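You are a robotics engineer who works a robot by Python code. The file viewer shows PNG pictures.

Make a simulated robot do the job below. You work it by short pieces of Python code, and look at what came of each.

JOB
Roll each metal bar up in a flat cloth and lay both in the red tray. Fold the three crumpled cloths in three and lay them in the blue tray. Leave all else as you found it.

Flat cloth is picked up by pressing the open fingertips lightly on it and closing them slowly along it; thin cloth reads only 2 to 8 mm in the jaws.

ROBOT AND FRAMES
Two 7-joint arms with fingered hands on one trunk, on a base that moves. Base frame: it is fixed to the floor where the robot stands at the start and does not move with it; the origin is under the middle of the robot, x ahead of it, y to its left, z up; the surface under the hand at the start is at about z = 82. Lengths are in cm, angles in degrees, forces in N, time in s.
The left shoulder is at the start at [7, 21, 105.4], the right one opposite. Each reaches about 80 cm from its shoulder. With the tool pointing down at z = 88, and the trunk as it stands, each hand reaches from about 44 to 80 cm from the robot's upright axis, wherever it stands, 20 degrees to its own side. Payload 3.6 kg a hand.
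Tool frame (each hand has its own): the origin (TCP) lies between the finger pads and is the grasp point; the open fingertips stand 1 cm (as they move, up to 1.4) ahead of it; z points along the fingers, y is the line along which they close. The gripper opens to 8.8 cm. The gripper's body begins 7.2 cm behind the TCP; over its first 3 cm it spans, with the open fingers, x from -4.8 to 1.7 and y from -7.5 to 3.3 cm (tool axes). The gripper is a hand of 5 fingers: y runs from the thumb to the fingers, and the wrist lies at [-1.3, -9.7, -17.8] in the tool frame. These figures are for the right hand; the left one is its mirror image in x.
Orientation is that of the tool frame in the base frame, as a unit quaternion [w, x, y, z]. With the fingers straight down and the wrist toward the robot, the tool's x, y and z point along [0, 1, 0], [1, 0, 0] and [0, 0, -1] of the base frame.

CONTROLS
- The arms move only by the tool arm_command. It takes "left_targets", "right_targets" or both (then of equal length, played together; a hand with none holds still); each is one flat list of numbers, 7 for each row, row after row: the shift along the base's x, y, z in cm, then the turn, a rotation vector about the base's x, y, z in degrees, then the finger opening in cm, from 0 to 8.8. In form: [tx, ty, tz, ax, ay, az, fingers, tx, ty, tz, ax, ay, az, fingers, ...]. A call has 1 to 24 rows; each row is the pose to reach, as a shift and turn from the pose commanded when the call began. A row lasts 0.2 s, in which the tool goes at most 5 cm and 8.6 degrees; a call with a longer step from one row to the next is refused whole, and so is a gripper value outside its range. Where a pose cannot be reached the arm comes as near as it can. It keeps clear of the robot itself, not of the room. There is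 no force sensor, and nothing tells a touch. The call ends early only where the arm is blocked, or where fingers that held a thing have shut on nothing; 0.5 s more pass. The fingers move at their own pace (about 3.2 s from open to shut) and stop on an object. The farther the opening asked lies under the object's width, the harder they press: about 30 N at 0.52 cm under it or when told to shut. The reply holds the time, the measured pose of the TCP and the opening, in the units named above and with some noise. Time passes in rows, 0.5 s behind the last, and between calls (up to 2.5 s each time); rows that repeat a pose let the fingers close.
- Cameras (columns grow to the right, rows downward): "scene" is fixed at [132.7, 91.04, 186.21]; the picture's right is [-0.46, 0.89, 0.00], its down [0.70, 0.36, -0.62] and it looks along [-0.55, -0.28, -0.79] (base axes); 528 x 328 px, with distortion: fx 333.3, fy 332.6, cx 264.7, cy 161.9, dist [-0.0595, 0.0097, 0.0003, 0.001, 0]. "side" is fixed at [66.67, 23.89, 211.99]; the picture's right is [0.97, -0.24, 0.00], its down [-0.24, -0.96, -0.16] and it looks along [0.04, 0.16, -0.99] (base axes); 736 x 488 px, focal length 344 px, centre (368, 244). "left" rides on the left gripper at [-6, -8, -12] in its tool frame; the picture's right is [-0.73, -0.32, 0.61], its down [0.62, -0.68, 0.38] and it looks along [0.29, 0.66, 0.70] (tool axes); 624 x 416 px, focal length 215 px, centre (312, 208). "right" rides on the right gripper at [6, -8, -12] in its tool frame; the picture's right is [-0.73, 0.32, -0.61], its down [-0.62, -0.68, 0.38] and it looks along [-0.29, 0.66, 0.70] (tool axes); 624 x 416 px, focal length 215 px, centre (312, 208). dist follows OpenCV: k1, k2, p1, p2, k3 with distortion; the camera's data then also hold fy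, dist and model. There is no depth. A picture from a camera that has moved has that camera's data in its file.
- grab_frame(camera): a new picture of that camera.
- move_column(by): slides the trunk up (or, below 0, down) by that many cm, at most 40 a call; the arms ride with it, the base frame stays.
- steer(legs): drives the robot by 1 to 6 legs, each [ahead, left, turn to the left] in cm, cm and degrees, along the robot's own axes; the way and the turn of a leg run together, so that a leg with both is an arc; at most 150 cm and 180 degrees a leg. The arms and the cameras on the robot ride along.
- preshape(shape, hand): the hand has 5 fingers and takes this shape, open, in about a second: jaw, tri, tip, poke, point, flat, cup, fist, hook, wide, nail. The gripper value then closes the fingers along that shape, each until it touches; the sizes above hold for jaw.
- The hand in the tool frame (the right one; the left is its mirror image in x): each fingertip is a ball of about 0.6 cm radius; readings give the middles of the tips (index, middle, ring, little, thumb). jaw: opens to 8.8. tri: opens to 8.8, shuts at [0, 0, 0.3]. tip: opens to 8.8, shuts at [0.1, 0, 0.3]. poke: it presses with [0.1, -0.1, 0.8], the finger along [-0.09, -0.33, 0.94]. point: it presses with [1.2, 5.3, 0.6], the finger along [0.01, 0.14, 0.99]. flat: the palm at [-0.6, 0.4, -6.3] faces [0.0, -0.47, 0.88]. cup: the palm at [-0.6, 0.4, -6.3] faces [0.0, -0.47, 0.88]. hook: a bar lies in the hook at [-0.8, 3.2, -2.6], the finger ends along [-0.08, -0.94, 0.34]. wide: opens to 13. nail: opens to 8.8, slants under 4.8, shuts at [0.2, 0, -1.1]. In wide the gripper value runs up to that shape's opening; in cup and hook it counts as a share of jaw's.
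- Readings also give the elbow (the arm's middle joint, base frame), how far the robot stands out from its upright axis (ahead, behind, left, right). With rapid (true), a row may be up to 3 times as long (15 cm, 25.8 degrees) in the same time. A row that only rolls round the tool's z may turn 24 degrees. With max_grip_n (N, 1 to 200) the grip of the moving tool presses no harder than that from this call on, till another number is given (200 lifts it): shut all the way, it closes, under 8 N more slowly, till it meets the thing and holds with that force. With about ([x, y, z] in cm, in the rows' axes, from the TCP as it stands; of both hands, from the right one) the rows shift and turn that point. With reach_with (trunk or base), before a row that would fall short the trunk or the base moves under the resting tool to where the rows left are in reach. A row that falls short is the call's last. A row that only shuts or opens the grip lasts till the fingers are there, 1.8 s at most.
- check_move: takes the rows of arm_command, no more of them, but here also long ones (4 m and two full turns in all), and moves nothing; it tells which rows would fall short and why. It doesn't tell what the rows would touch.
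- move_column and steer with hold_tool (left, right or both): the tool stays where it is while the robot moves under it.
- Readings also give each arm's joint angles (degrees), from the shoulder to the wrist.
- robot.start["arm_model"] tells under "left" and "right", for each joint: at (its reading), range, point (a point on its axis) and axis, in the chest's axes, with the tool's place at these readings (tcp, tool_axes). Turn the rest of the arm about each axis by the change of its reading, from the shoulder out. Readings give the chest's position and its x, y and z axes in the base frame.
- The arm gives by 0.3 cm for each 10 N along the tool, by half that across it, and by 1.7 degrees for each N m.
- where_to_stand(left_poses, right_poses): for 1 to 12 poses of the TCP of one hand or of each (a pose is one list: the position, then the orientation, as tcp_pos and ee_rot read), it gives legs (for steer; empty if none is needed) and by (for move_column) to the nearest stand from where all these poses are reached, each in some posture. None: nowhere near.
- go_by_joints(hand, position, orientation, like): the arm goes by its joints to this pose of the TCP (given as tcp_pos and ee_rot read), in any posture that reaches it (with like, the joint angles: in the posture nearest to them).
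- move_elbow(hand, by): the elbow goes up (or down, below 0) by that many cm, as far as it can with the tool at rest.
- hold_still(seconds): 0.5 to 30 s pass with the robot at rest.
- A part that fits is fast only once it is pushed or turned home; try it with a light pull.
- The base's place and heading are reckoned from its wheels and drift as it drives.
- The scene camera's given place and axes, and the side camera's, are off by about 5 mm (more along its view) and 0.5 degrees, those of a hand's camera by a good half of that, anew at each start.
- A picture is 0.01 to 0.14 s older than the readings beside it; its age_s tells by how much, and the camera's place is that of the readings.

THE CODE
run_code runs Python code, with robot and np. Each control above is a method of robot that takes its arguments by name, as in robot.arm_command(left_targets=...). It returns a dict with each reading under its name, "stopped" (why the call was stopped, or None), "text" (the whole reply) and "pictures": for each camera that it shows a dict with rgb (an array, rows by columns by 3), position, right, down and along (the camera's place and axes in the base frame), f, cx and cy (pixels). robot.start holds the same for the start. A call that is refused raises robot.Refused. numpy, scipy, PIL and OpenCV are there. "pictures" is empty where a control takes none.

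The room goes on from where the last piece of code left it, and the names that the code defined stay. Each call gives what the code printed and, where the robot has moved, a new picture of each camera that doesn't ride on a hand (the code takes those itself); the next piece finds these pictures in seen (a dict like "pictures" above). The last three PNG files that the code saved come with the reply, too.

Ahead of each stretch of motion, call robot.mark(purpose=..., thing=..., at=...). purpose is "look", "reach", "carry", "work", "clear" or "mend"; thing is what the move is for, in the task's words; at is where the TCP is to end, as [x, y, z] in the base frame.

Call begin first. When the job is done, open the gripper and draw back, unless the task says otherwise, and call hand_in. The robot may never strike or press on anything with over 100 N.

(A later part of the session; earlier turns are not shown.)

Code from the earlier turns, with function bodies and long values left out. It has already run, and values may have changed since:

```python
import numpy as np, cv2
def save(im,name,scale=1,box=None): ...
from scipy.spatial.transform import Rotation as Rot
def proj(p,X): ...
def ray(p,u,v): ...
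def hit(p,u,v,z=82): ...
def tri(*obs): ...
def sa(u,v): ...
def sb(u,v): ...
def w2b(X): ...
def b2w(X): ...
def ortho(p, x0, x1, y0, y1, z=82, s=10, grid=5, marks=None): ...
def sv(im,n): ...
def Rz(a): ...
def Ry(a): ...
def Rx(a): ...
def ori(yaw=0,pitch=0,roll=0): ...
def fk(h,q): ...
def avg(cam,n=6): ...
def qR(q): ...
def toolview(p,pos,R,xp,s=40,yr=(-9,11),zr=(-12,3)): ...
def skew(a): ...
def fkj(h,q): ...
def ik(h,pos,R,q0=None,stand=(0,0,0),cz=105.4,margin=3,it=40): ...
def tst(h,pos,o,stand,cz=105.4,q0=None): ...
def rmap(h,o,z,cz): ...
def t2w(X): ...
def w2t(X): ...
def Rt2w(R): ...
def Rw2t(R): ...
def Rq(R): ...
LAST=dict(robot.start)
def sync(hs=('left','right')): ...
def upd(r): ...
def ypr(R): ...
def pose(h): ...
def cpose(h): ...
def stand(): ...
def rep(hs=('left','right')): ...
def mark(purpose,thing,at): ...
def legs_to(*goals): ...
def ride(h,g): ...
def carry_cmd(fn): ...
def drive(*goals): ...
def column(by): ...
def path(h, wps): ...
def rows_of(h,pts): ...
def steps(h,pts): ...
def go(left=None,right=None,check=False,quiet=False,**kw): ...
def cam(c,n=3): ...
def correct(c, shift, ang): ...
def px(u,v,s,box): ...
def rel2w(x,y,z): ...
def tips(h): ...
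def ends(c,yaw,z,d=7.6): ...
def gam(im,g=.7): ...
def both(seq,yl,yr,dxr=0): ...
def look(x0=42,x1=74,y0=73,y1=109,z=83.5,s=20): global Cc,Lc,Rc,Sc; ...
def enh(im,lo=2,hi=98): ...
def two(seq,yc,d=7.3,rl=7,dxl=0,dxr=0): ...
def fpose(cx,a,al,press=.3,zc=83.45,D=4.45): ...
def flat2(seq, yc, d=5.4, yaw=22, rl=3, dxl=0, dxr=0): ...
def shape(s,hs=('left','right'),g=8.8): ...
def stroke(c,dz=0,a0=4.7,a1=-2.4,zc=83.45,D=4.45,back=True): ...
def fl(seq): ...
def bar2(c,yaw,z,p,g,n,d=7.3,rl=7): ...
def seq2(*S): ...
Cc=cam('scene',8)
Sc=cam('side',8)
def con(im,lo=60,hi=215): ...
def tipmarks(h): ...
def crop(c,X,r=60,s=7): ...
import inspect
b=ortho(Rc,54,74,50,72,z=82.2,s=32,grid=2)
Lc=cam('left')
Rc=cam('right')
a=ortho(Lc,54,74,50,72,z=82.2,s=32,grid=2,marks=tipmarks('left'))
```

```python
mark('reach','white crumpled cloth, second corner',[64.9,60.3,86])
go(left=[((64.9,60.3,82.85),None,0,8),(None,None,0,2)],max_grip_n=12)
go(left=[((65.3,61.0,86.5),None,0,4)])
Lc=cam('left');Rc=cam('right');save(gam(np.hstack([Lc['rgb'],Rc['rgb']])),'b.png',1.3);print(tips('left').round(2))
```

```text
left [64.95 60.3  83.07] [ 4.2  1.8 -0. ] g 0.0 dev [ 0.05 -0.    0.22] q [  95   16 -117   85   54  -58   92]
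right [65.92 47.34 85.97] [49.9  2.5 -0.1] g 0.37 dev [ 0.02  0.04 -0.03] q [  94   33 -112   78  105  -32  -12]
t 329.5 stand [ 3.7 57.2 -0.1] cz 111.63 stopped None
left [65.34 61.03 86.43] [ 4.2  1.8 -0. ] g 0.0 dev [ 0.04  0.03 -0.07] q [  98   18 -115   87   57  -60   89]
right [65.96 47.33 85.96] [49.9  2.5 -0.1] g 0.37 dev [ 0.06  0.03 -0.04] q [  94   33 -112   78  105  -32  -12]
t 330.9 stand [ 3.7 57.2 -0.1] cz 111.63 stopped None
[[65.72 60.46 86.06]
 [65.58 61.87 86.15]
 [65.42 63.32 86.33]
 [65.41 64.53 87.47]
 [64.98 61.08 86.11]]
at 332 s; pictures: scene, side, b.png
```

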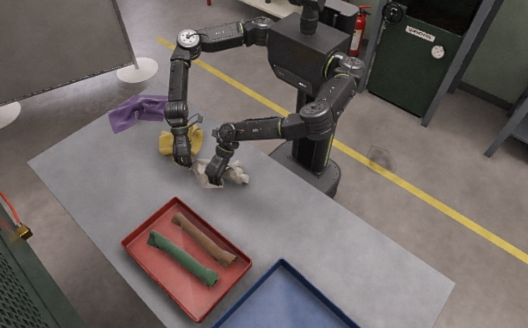

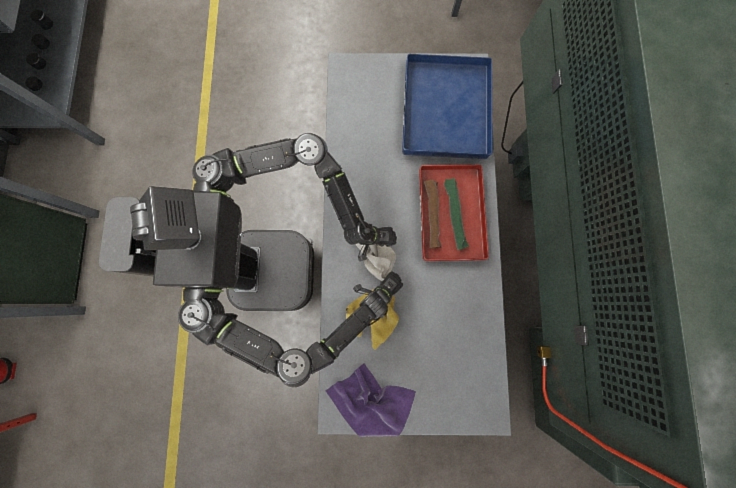

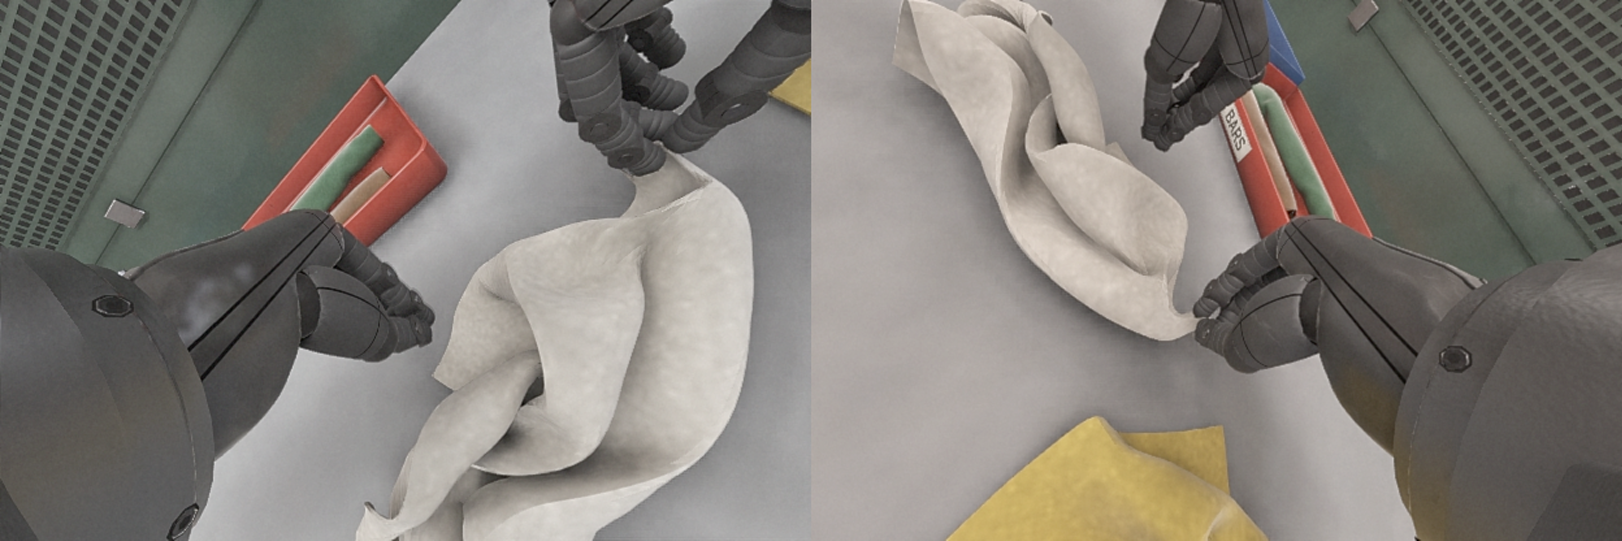

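```python
a=ortho(Lc,54,74,50,72,z=82.2,s=32,grid=2,marks=tipmarks('left'));b=ortho(Rc,54,74,50,72,z=82.2,s=32,grid=2)
sv(np.hstack([con(a),con(b)]),'a.png')
sv(np.hstack([crop(Lc,[65.5,60.5,82.2],70,5),crop(Rc,[65.5,60.5,82.2],70,5)]),'d.png')
print(tips('right').round(2))
```

```text
[[66.15 48.39 85.54]
 [66.99 47.12 85.88]
 [67.86 46.12 85.96]
 [68.98 45.25 87.02]
 [65.89 47.16 85.92]]
at 332 s; pictures: a.png, d.png
```

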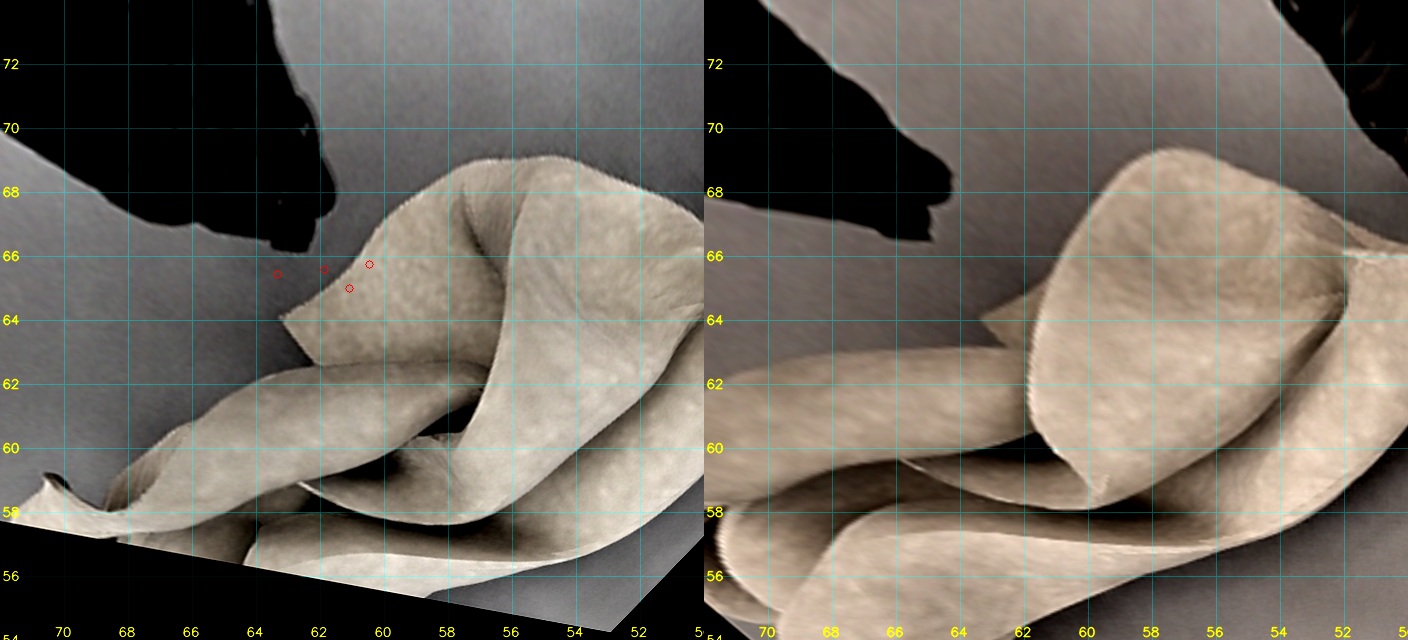

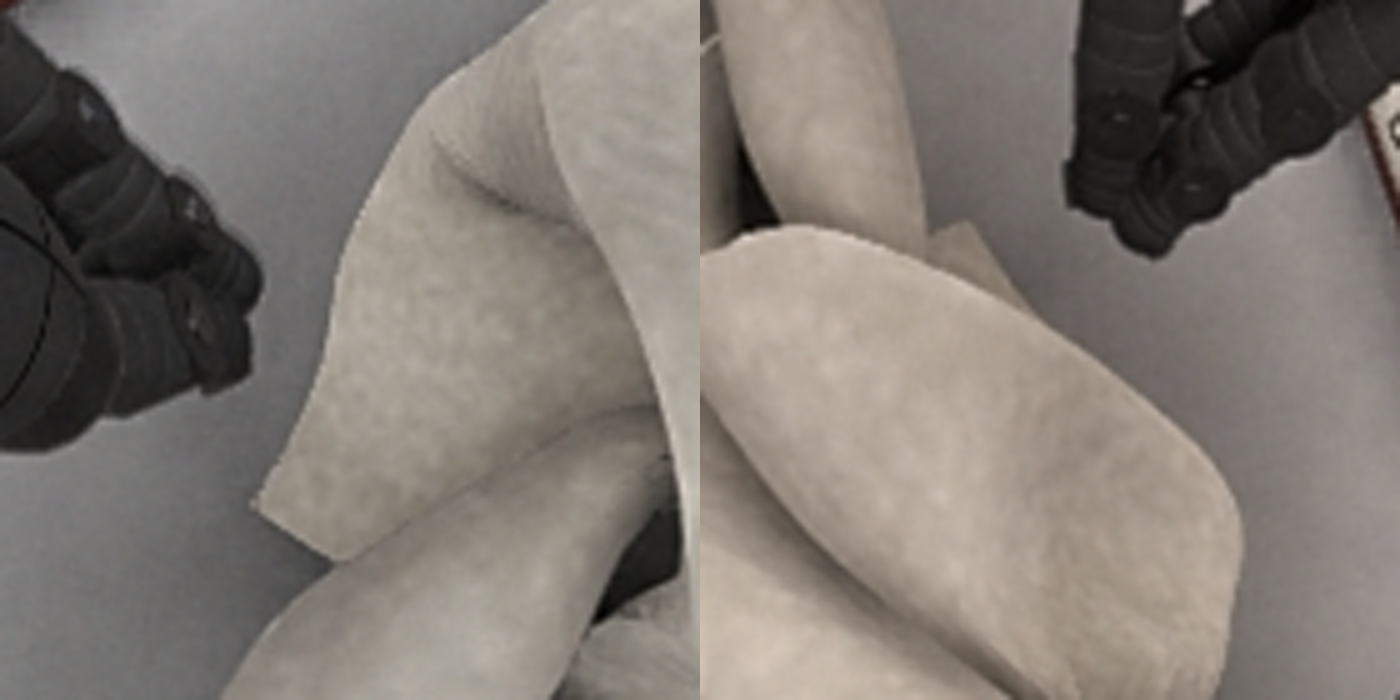

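```python
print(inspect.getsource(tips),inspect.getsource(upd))
def tipavg(h,n=8):
    T=[];P=[];RR=[]
    for i in range(n):
        r=robot.grab_frame(camera=h);upd(r);T.append(tips(h));p,R=pose(h);P.append(p);RR.append(R)
    T=np.mean(T,0);p=np.mean(P,0);R=Rot.from_matrix(RR).mean().as_matrix()
    print(h,'tcp',p.round(2),'tips z',T[:,2].round(2));print(' tool',((T-p)@R).round(2).tolist());return T
r=robot.grab_frame(camera='left');print([k for k in r.keys()])
```

```text
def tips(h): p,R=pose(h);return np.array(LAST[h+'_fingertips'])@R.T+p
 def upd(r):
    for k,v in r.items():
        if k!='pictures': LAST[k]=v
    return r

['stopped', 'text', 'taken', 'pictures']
at 334 s; pictures: none, as the robot has not moved
```

```python
print(LAST['left_fingertips'],LAST['right_fingertips'])
mark('mend','white crumpled cloth, second corner',[64.7,59.3,82.75])
go(left=[((64.9,59.7,85.0),(10,4),3.0,4),((64.7,59.3,82.75),(10,4),3.0,3)])
print(LAST['left_fingertips']);print(tips('left').round(2))
Lc=cam('left');Rc=cam('right')
a=ortho(Lc,54,74,50,72,z=82.2,s=32,grid=2,marks=tipmarks('left'))
sv(np.hstack([con(a),cv2.resize(crop(Lc,[65.5,60.5,82.2],70,5),(640,640))]),'a.png')
```

```text
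[[-0.6, 0.32, 0.38], [0.82, 0.29, 0.29], [2.28, 0.24, 0.11], [3.49, 0.35, -1.03], [0.08, -0.37, 0.31]] [[0.54, 0.91, 0.46], [-0.92, 0.5, 0.1], [-2.23, 0.3, 0.02], [-3.65, 0.4, -1.03], [-0.05, -0.18, 0.03]]
left [64.66 59.26 83.15] [10.1  3.8 -0.1] g 3.15 dev [-0.04 -0.04  0.4 ] q [  94   13 -117   84   52  -64  100]
right [65.88 47.31 86.  ] [49.9  2.5 -0.1] g 0.37 dev [-0.02  0.01  0.  ] q [  94   33 -112   78  105  -32  -12]
t 336.2 stand [ 3.7 57.2 -0.1] cz 111.63 stopped None
[[-0.53, 2.04, 0.29], [0.93, 2.04, 0.37], [2.35, 2.07, 0.02], [3.48, 2.31, -1.04], [0.07, -2.1, 0.2]]
[[66.78 59.1  83.  ]
 [66.53 60.54 82.91]
 [66.28 61.94 83.26]
 [66.25 63.08 84.33]
 [62.6  58.96 82.81]]
at 336 s; pictures: scene, side, a.png
```

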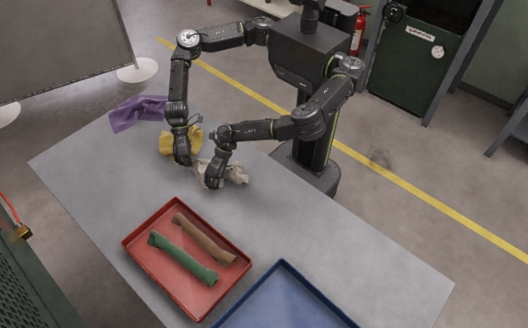

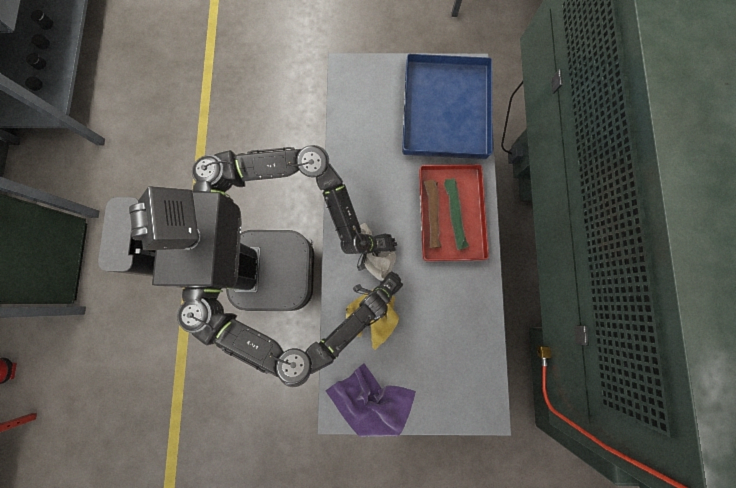

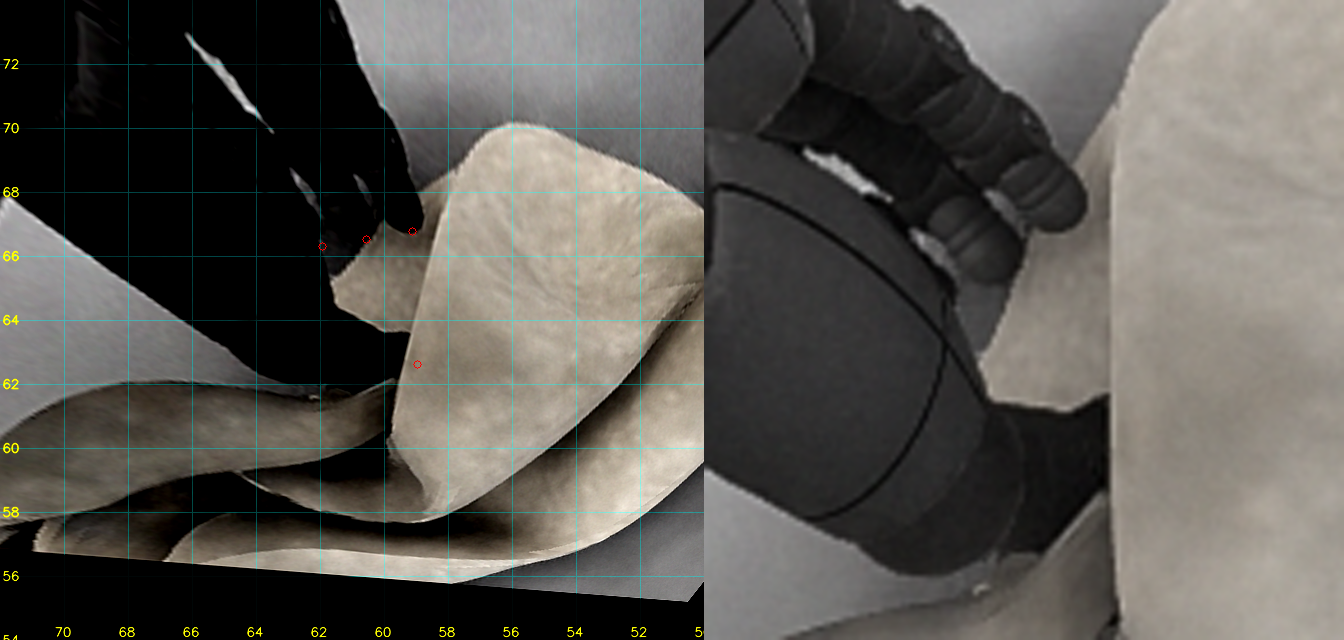

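```python
mark('reach','white crumpled cloth, second corner',[65.3,59.4,82.75])
go(left=[((64.75,59.3,82.72),(10,2.7),2.9,1),((65.3,59.4,82.75),None,0,9),(None,None,0,1)],max_grip_n=12)
print(LAST['left_fingertips']);print(tips('left').round(2))
Lc=cam('left');Rc=cam('right')
sv(np.hstack([crop(Lc,[65.5,60.5,82.2],70,5),crop(Rc,[65.5,60.5,82.2],70,5)]),'d.png')
```

```text
left [65.41 59.44 83.13] [10.2  2.9 -0.2] g 0.0 dev [0.11 0.04 0.38] q [  94   13 -116   82   53  -63   97]
right [65.9  47.32 85.99] [49.9  2.5 -0.1] g 0.37 dev [ 0.    0.02 -0.01] q [  94   33 -112   78  105  -32  -12]
t 340.5 stand [ 3.7 57.2 -0.1] cz 111.62 stopped None
[[-0.59, 0.36, 0.39], [0.82, 0.37, 0.38], [2.33, -0.09, 0.06], [3.65, 0.15, -1.01], [0.11, -0.31, 0.32]]
[[65.89 58.93 82.76]
 [65.65 60.32 82.77]
 [64.91 61.72 83.06]
 [64.86 63.05 84.13]
 [65.1  59.5  82.79]]
at 341 s; pictures: scene, side, d.png
```

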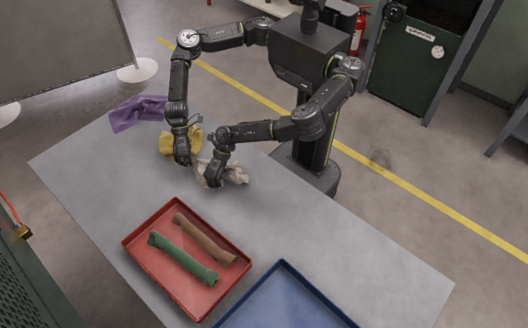

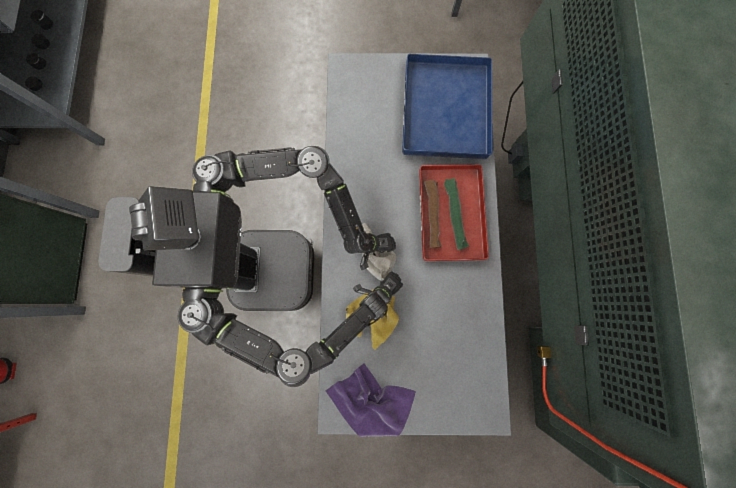

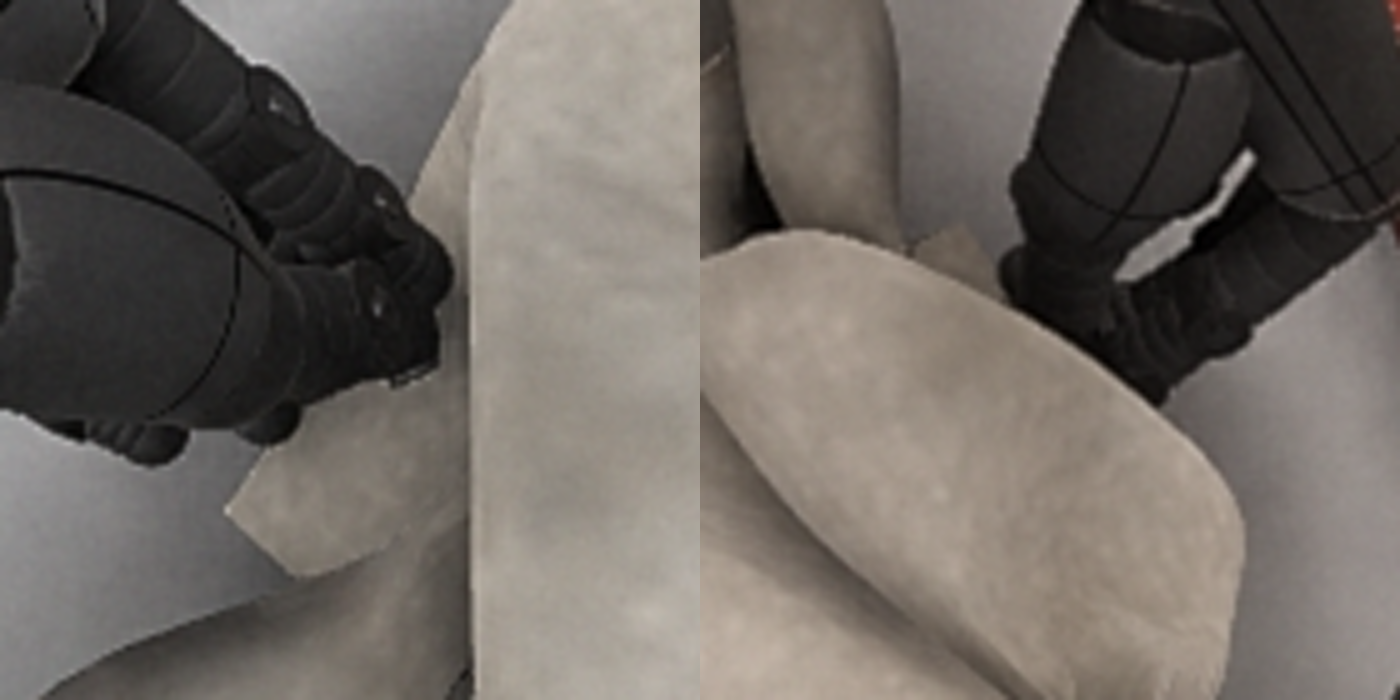

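```python
mark('mend','white crumpled cloth, draw the corner out flat',[68.3,64.6,82.85])
go(left=[((68.3,64.6,82.85),(10,2.2),0,6)])
Lc=cam('left');Rc=cam('right')
a=ortho(Lc,54,76,50,74,z=82.2,s=30,grid=2,marks=tipmarks('left'));b=ortho(Rc,54,76,50,74,z=82.2,s=30,grid=2,marks=tipmarks('left'))
sv(np.hstack([con(a),con(b)]),'a.png');save(gam(np.hstack([Lc['rgb'],Rc['rgb']])),'b.png',1.3)
```

```text
left [68.35 64.48 83.03] [10.   1.9 -0.1] g 0.0 dev [ 0.05 -0.12  0.18] q [  94   18 -118   78   56  -57   90]
right [65.94 47.43 85.95] [49.9  2.6 -0.1] g 0.24 dev [ 0.04  0.13 -0.05] q [  94   32 -112   78  105  -32  -12]
t 342.4 stand [ 3.7 57.2 -0.1] cz 111.61 stopped None
at 342 s; pictures: scene, side, a.png, b.png
```

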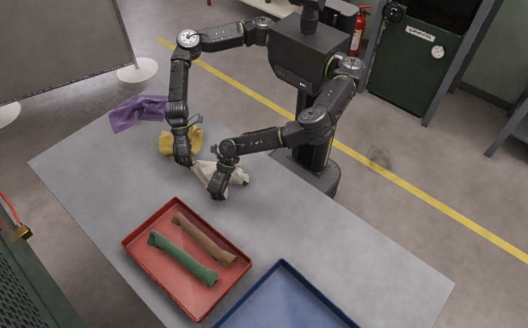

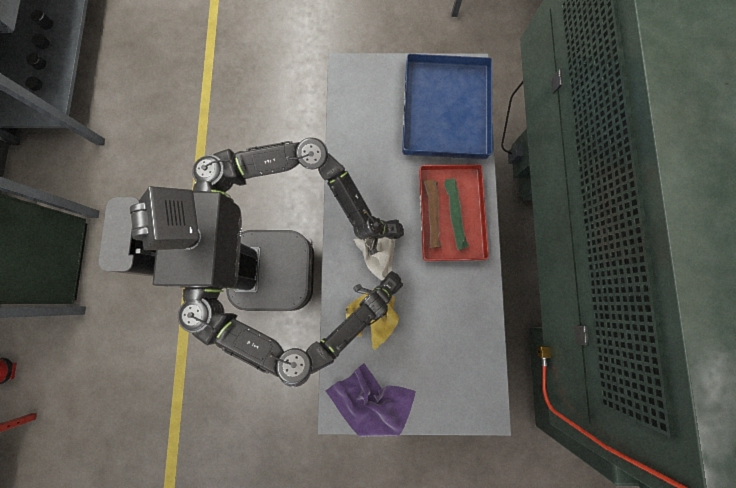

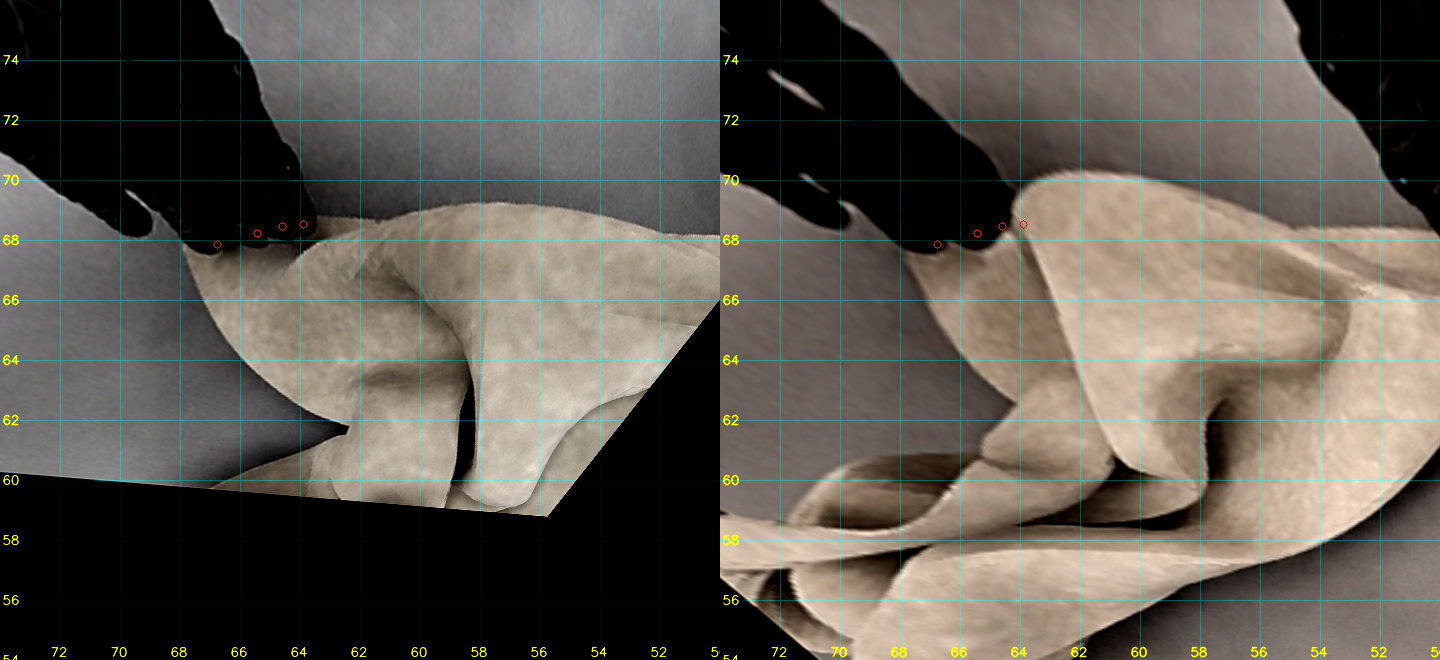

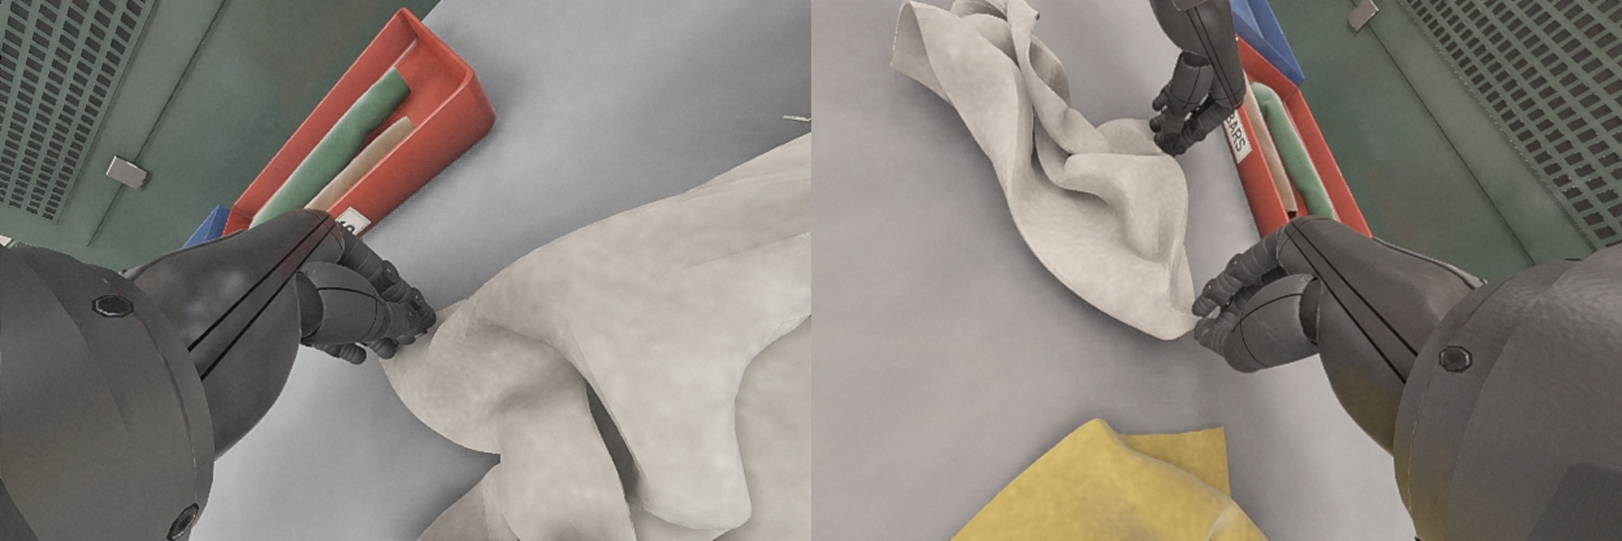

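```python
mark('reach','white crumpled cloth, second corner',[66.1,64.6,82.85])
go(left=[((67.6,64.4,84.0),(8,2.3),1.0,2),((66.2,64.5,84.0),(5,2.3),3.0,4)],right=[((66.1,48.6,86),None,None,3)])
Lc=cam('left');Rc=cam('right')
a=ortho(Lc,54,76,50,74,z=82.2,s=30,grid=2,marks=tipmarks('left'));b=ortho(Rc,54,76,50,74,z=82.2,s=30,grid=2,marks=tipmarks('left'))
sv(np.hstack([con(a),con(b)]),'a.png');save(gam(np.hstack([Lc['rgb'],Rc['rgb']])),'b.png',1.3)
sv(np.hstack([crop(Lc,pose('right')[0],70,5),crop(Rc,pose('right')[0],70,5)]),'d.png')
```

```text
left [66.29 64.55 83.96] [5.3 2.2 0.2] g 2.87 dev [ 0.09  0.05 -0.04] q [  96   22 -118   86   54  -57   89]
right [66.15 48.65 85.9 ] [49.9  2.5 -0.1] g 0.0 dev [ 0.05  0.05 -0.1 ] q [  94   31 -112   78  104  -32  -10]
t 344.2 stand [ 3.7 57.2 -0.1] cz 111.61 stopped None
at 344 s; pictures: scene, side, a.png, b.png, d.png
```

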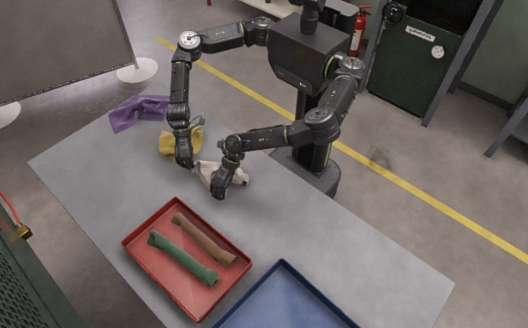

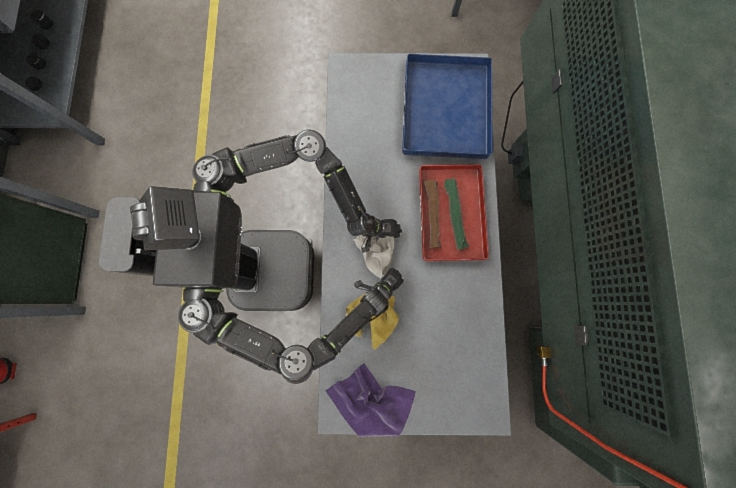

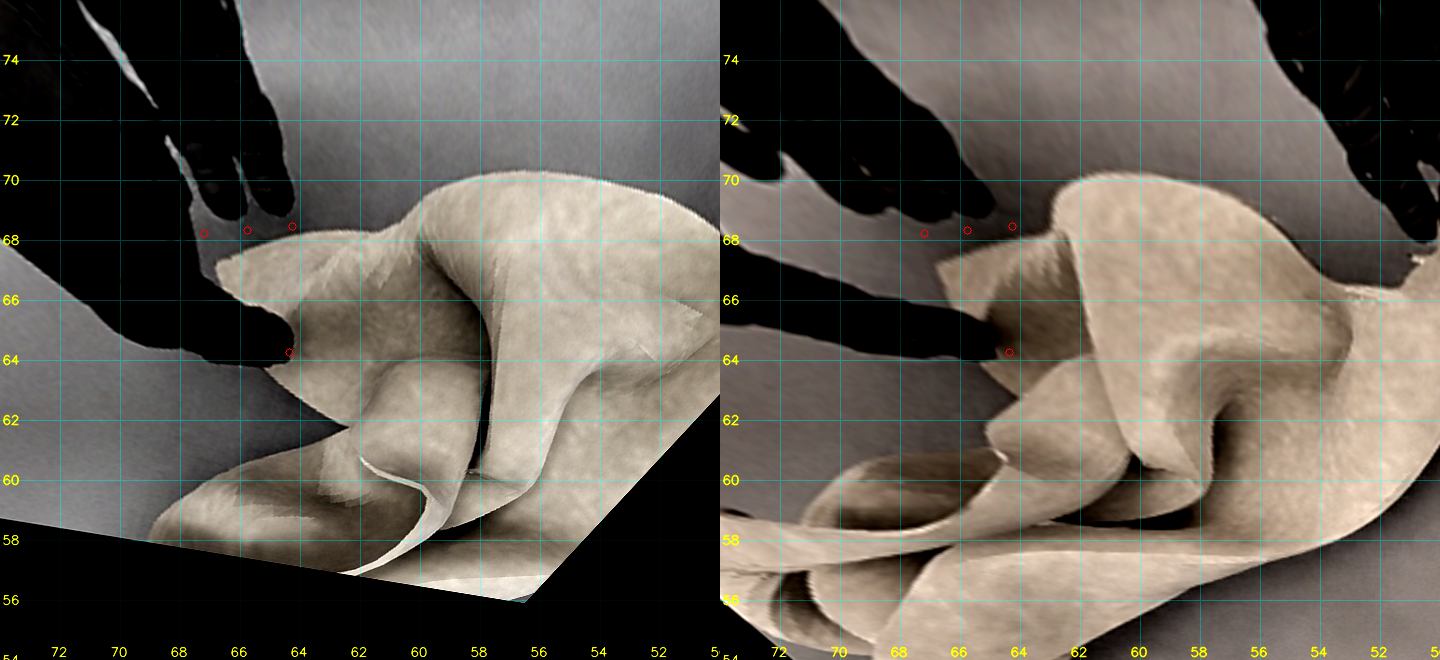

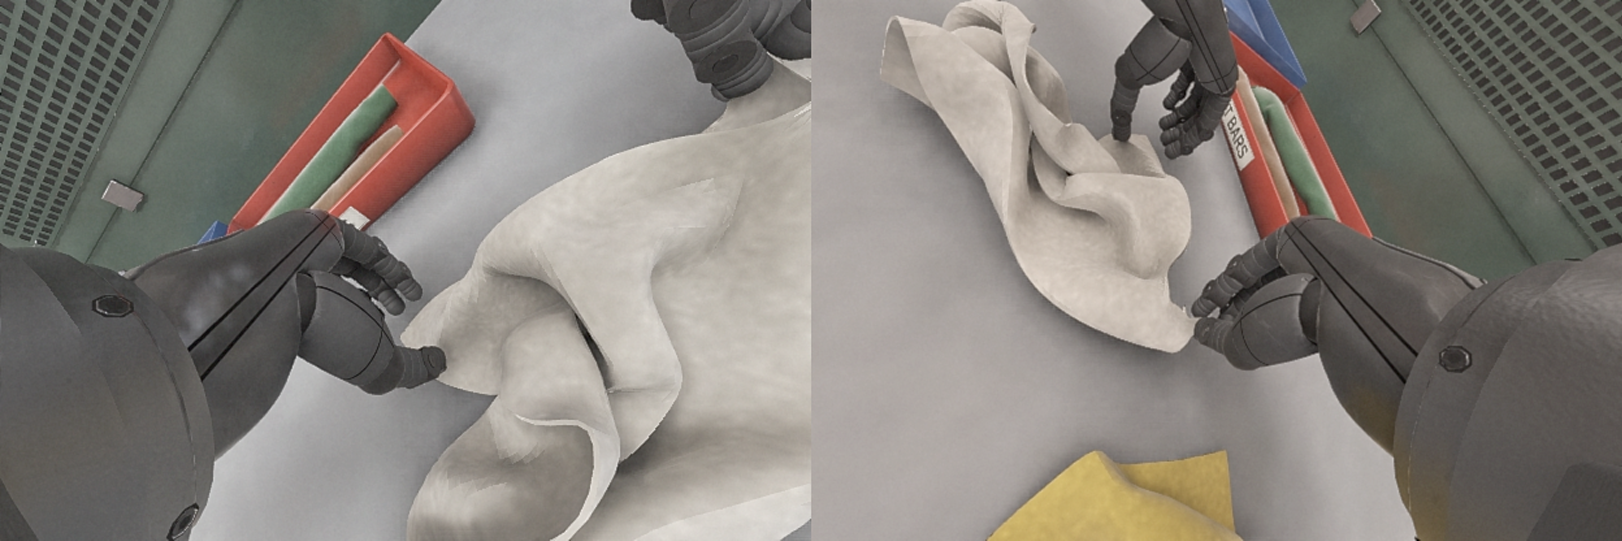

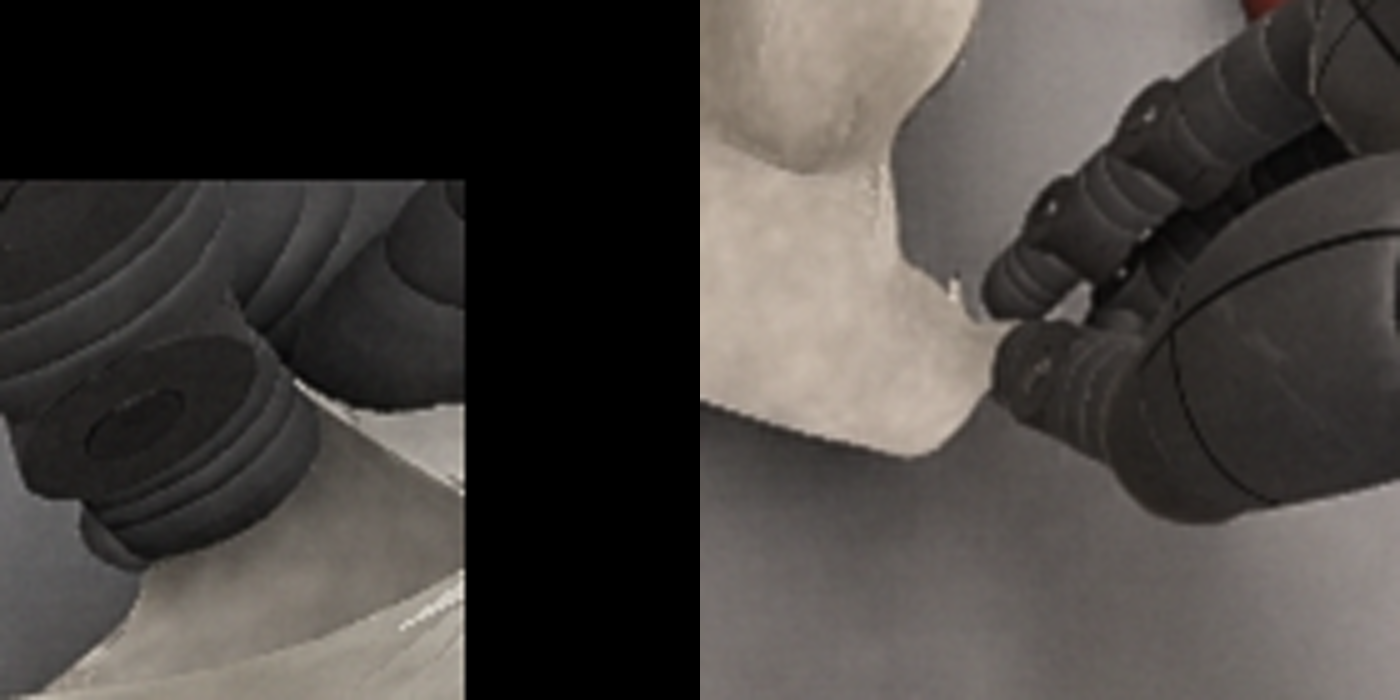

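```python
mark('reach','white crumpled cloth, second corner',[66,63.6,82.85])
go(left=[((65.7,63.6,83.6),(2,2.2),None,2),((65.7,63.6,82.85),None,None,2),((66.0,63.6,82.85),None,0,9),(None,None,0,1)],max_grip_n=12)
print(LAST['left_fingertips']);print(tips('left').round(2))
Lc=cam('left');Rc=cam('right')
sv(np.hstack([crop(Lc,[65.5,63,82.2],70,5),crop(Rc,[65.5,63,82.2],70,5)]),'d.png')
```

```text
left [66.01 63.63 82.96] [1.9 2.2 0.1] g 1.0 dev [0.01 0.03 0.11] q [  95   21 -118   86   52  -55   88]
right [66.13 48.65 85.93] [49.9  2.5 -0.1] g 0.0 dev [ 0.03  0.05 -0.07] q [  94   31 -112   77  104  -32  -10]
t 347.9 stand [ 3.7 57.2 -0.1] cz 111.61 stopped None
[[-0.54, 1.11, 0.12], [0.94, 0.61, 0.11], [2.31, 0.72, 0.14], [3.58, 0.82, -1.01], [-0.27, -0.28, 0.01]]
[[67.14 63.13 82.88]
 [66.59 64.59 82.88]
 [66.66 65.96 82.85]
 [66.67 67.23 84.01]
 [65.74 63.35 82.94]]
at 349 s; pictures: scene, side, d.png
```

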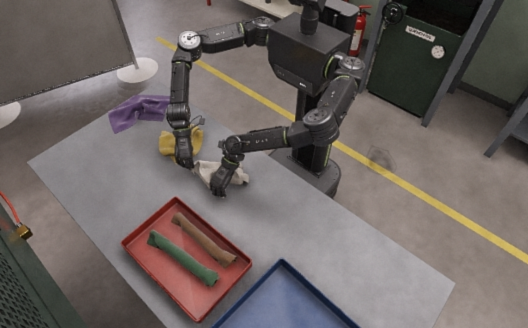

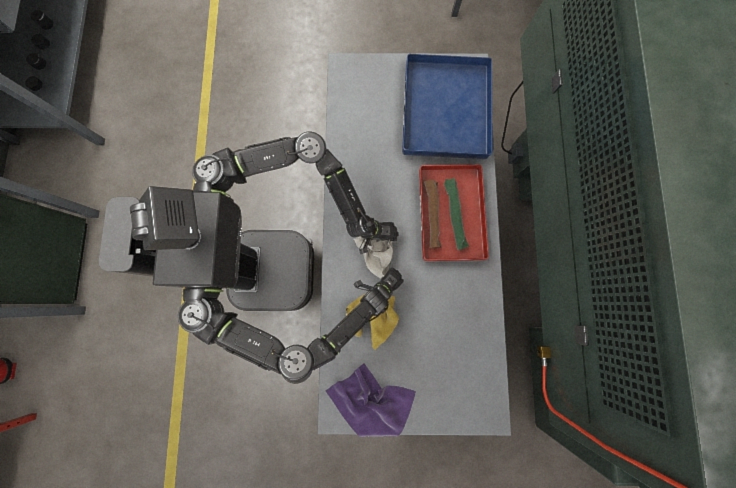

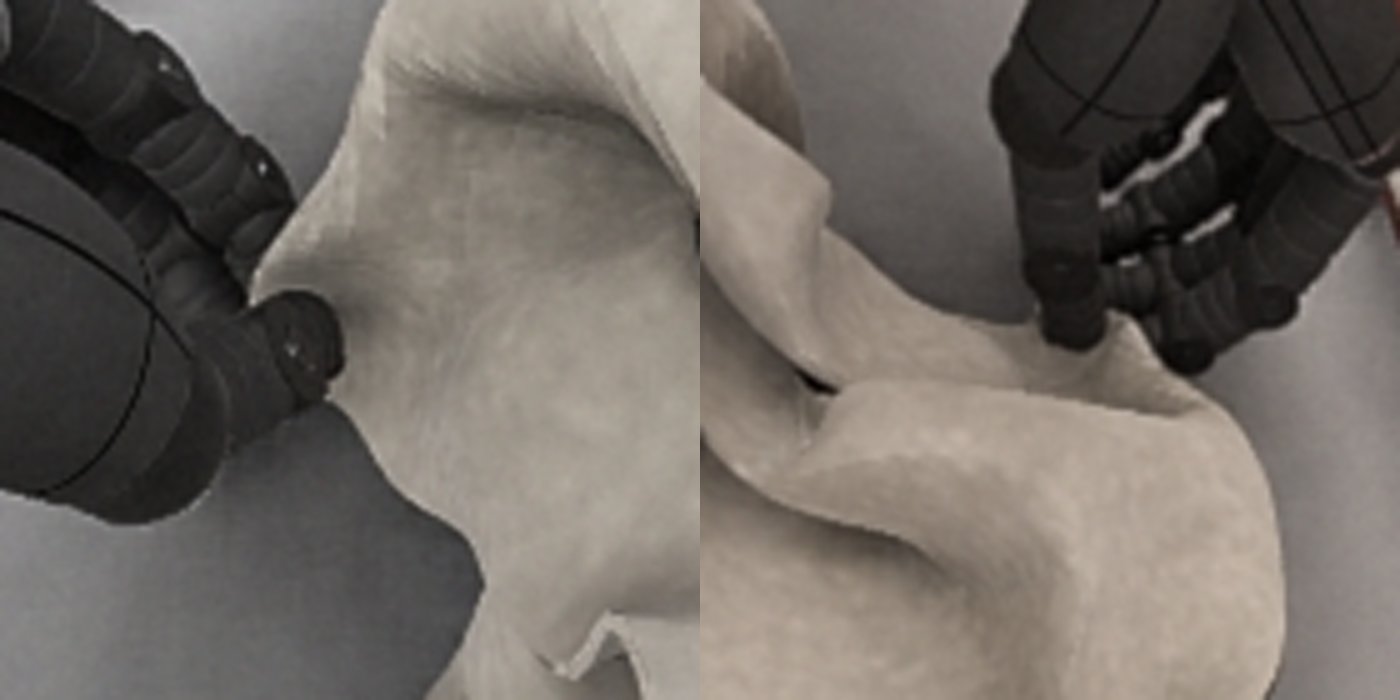

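```python
mark('carry','white crumpled cloth, lift to hang it out',[60,66,113])
L=[((65.5,64.0,87),(0,2),None,3),((60,66.2,113),(-10,12),None,12)]
R=[((65.8,48.6,88),(47,2),None,3),((60,50.0,113),(25,12),None,12)]
r=go(left=L,right=R,check=True)
```

```text
left rows 15 max step 2.8 cm 1.2 deg
right rows 15 max step 3.2 cm 2.0 deg
every row is in reach
left fingertips at the last pose, as now bent (base frame): [[75.5, 49.9, 112.9], [75.7, 51.3, 113.0], [76.2, 52.7, 113.0], [76.6, 53.9, 114.1], [74.6, 50.7, 112.9]]
right fingertips at the last pose, as now bent (base frame): [[71.8, 35.8, 112.8], [71.5, 34.2, 112.8], [71.6, 32.8, 113.0], [71.7, 31.5, 114.0], [70.8, 35.0, 112.8]]
at 349 s; pictures: scene, side
```

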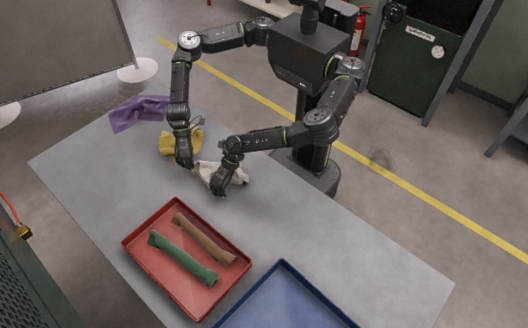

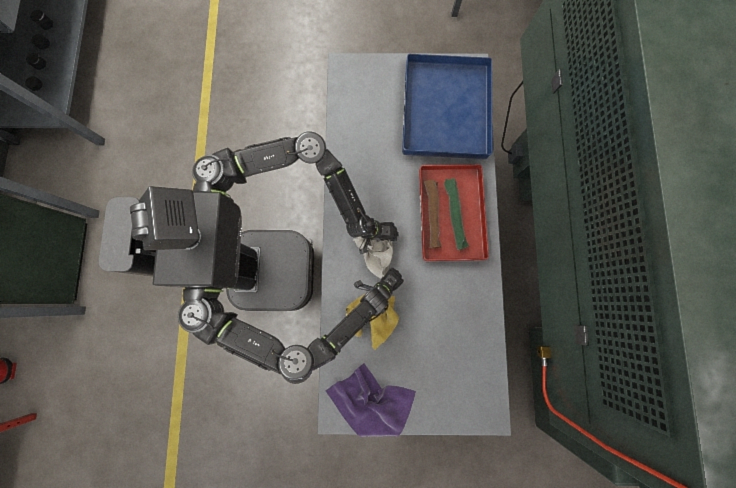

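```python
go(left=L,right=R)
def show(box=(150,90,300,230),sc=4):
    global Lc,Rc,Cc,Sc
    Lc=cam('left');Rc=cam('right');Cc=cam('scene');Sc=cam('side')
    save(gam(np.hstack([Lc['rgb'],Rc['rgb']])),'b.png',1.3)
    m=(pose('left')[0]+pose('right')[0])/2;m[2]=(m[2]+82)/2
    sv(np.hstack([crop(Cc,m,70,5),crop(Sc,m,70,5)]),'c.png')
show()
```

```text
left [ 60.12  66.23 112.96] [-10.   11.9  -0.1] g 0.37 dev [ 0.12  0.03 -0.04] q [ 128   38 -106  106   77  -64   64]
right [ 60.06  50.05 112.92] [25.  11.8  0.2] g 0.0 dev [ 0.06  0.05 -0.08] q [ 133   36 -114  102   90  -48   46]
t 355.4 stand [ 3.7 57.2 -0.1] cz 111.64 stopped None
at 358 s; pictures: scene, side, b.png, c.png
```

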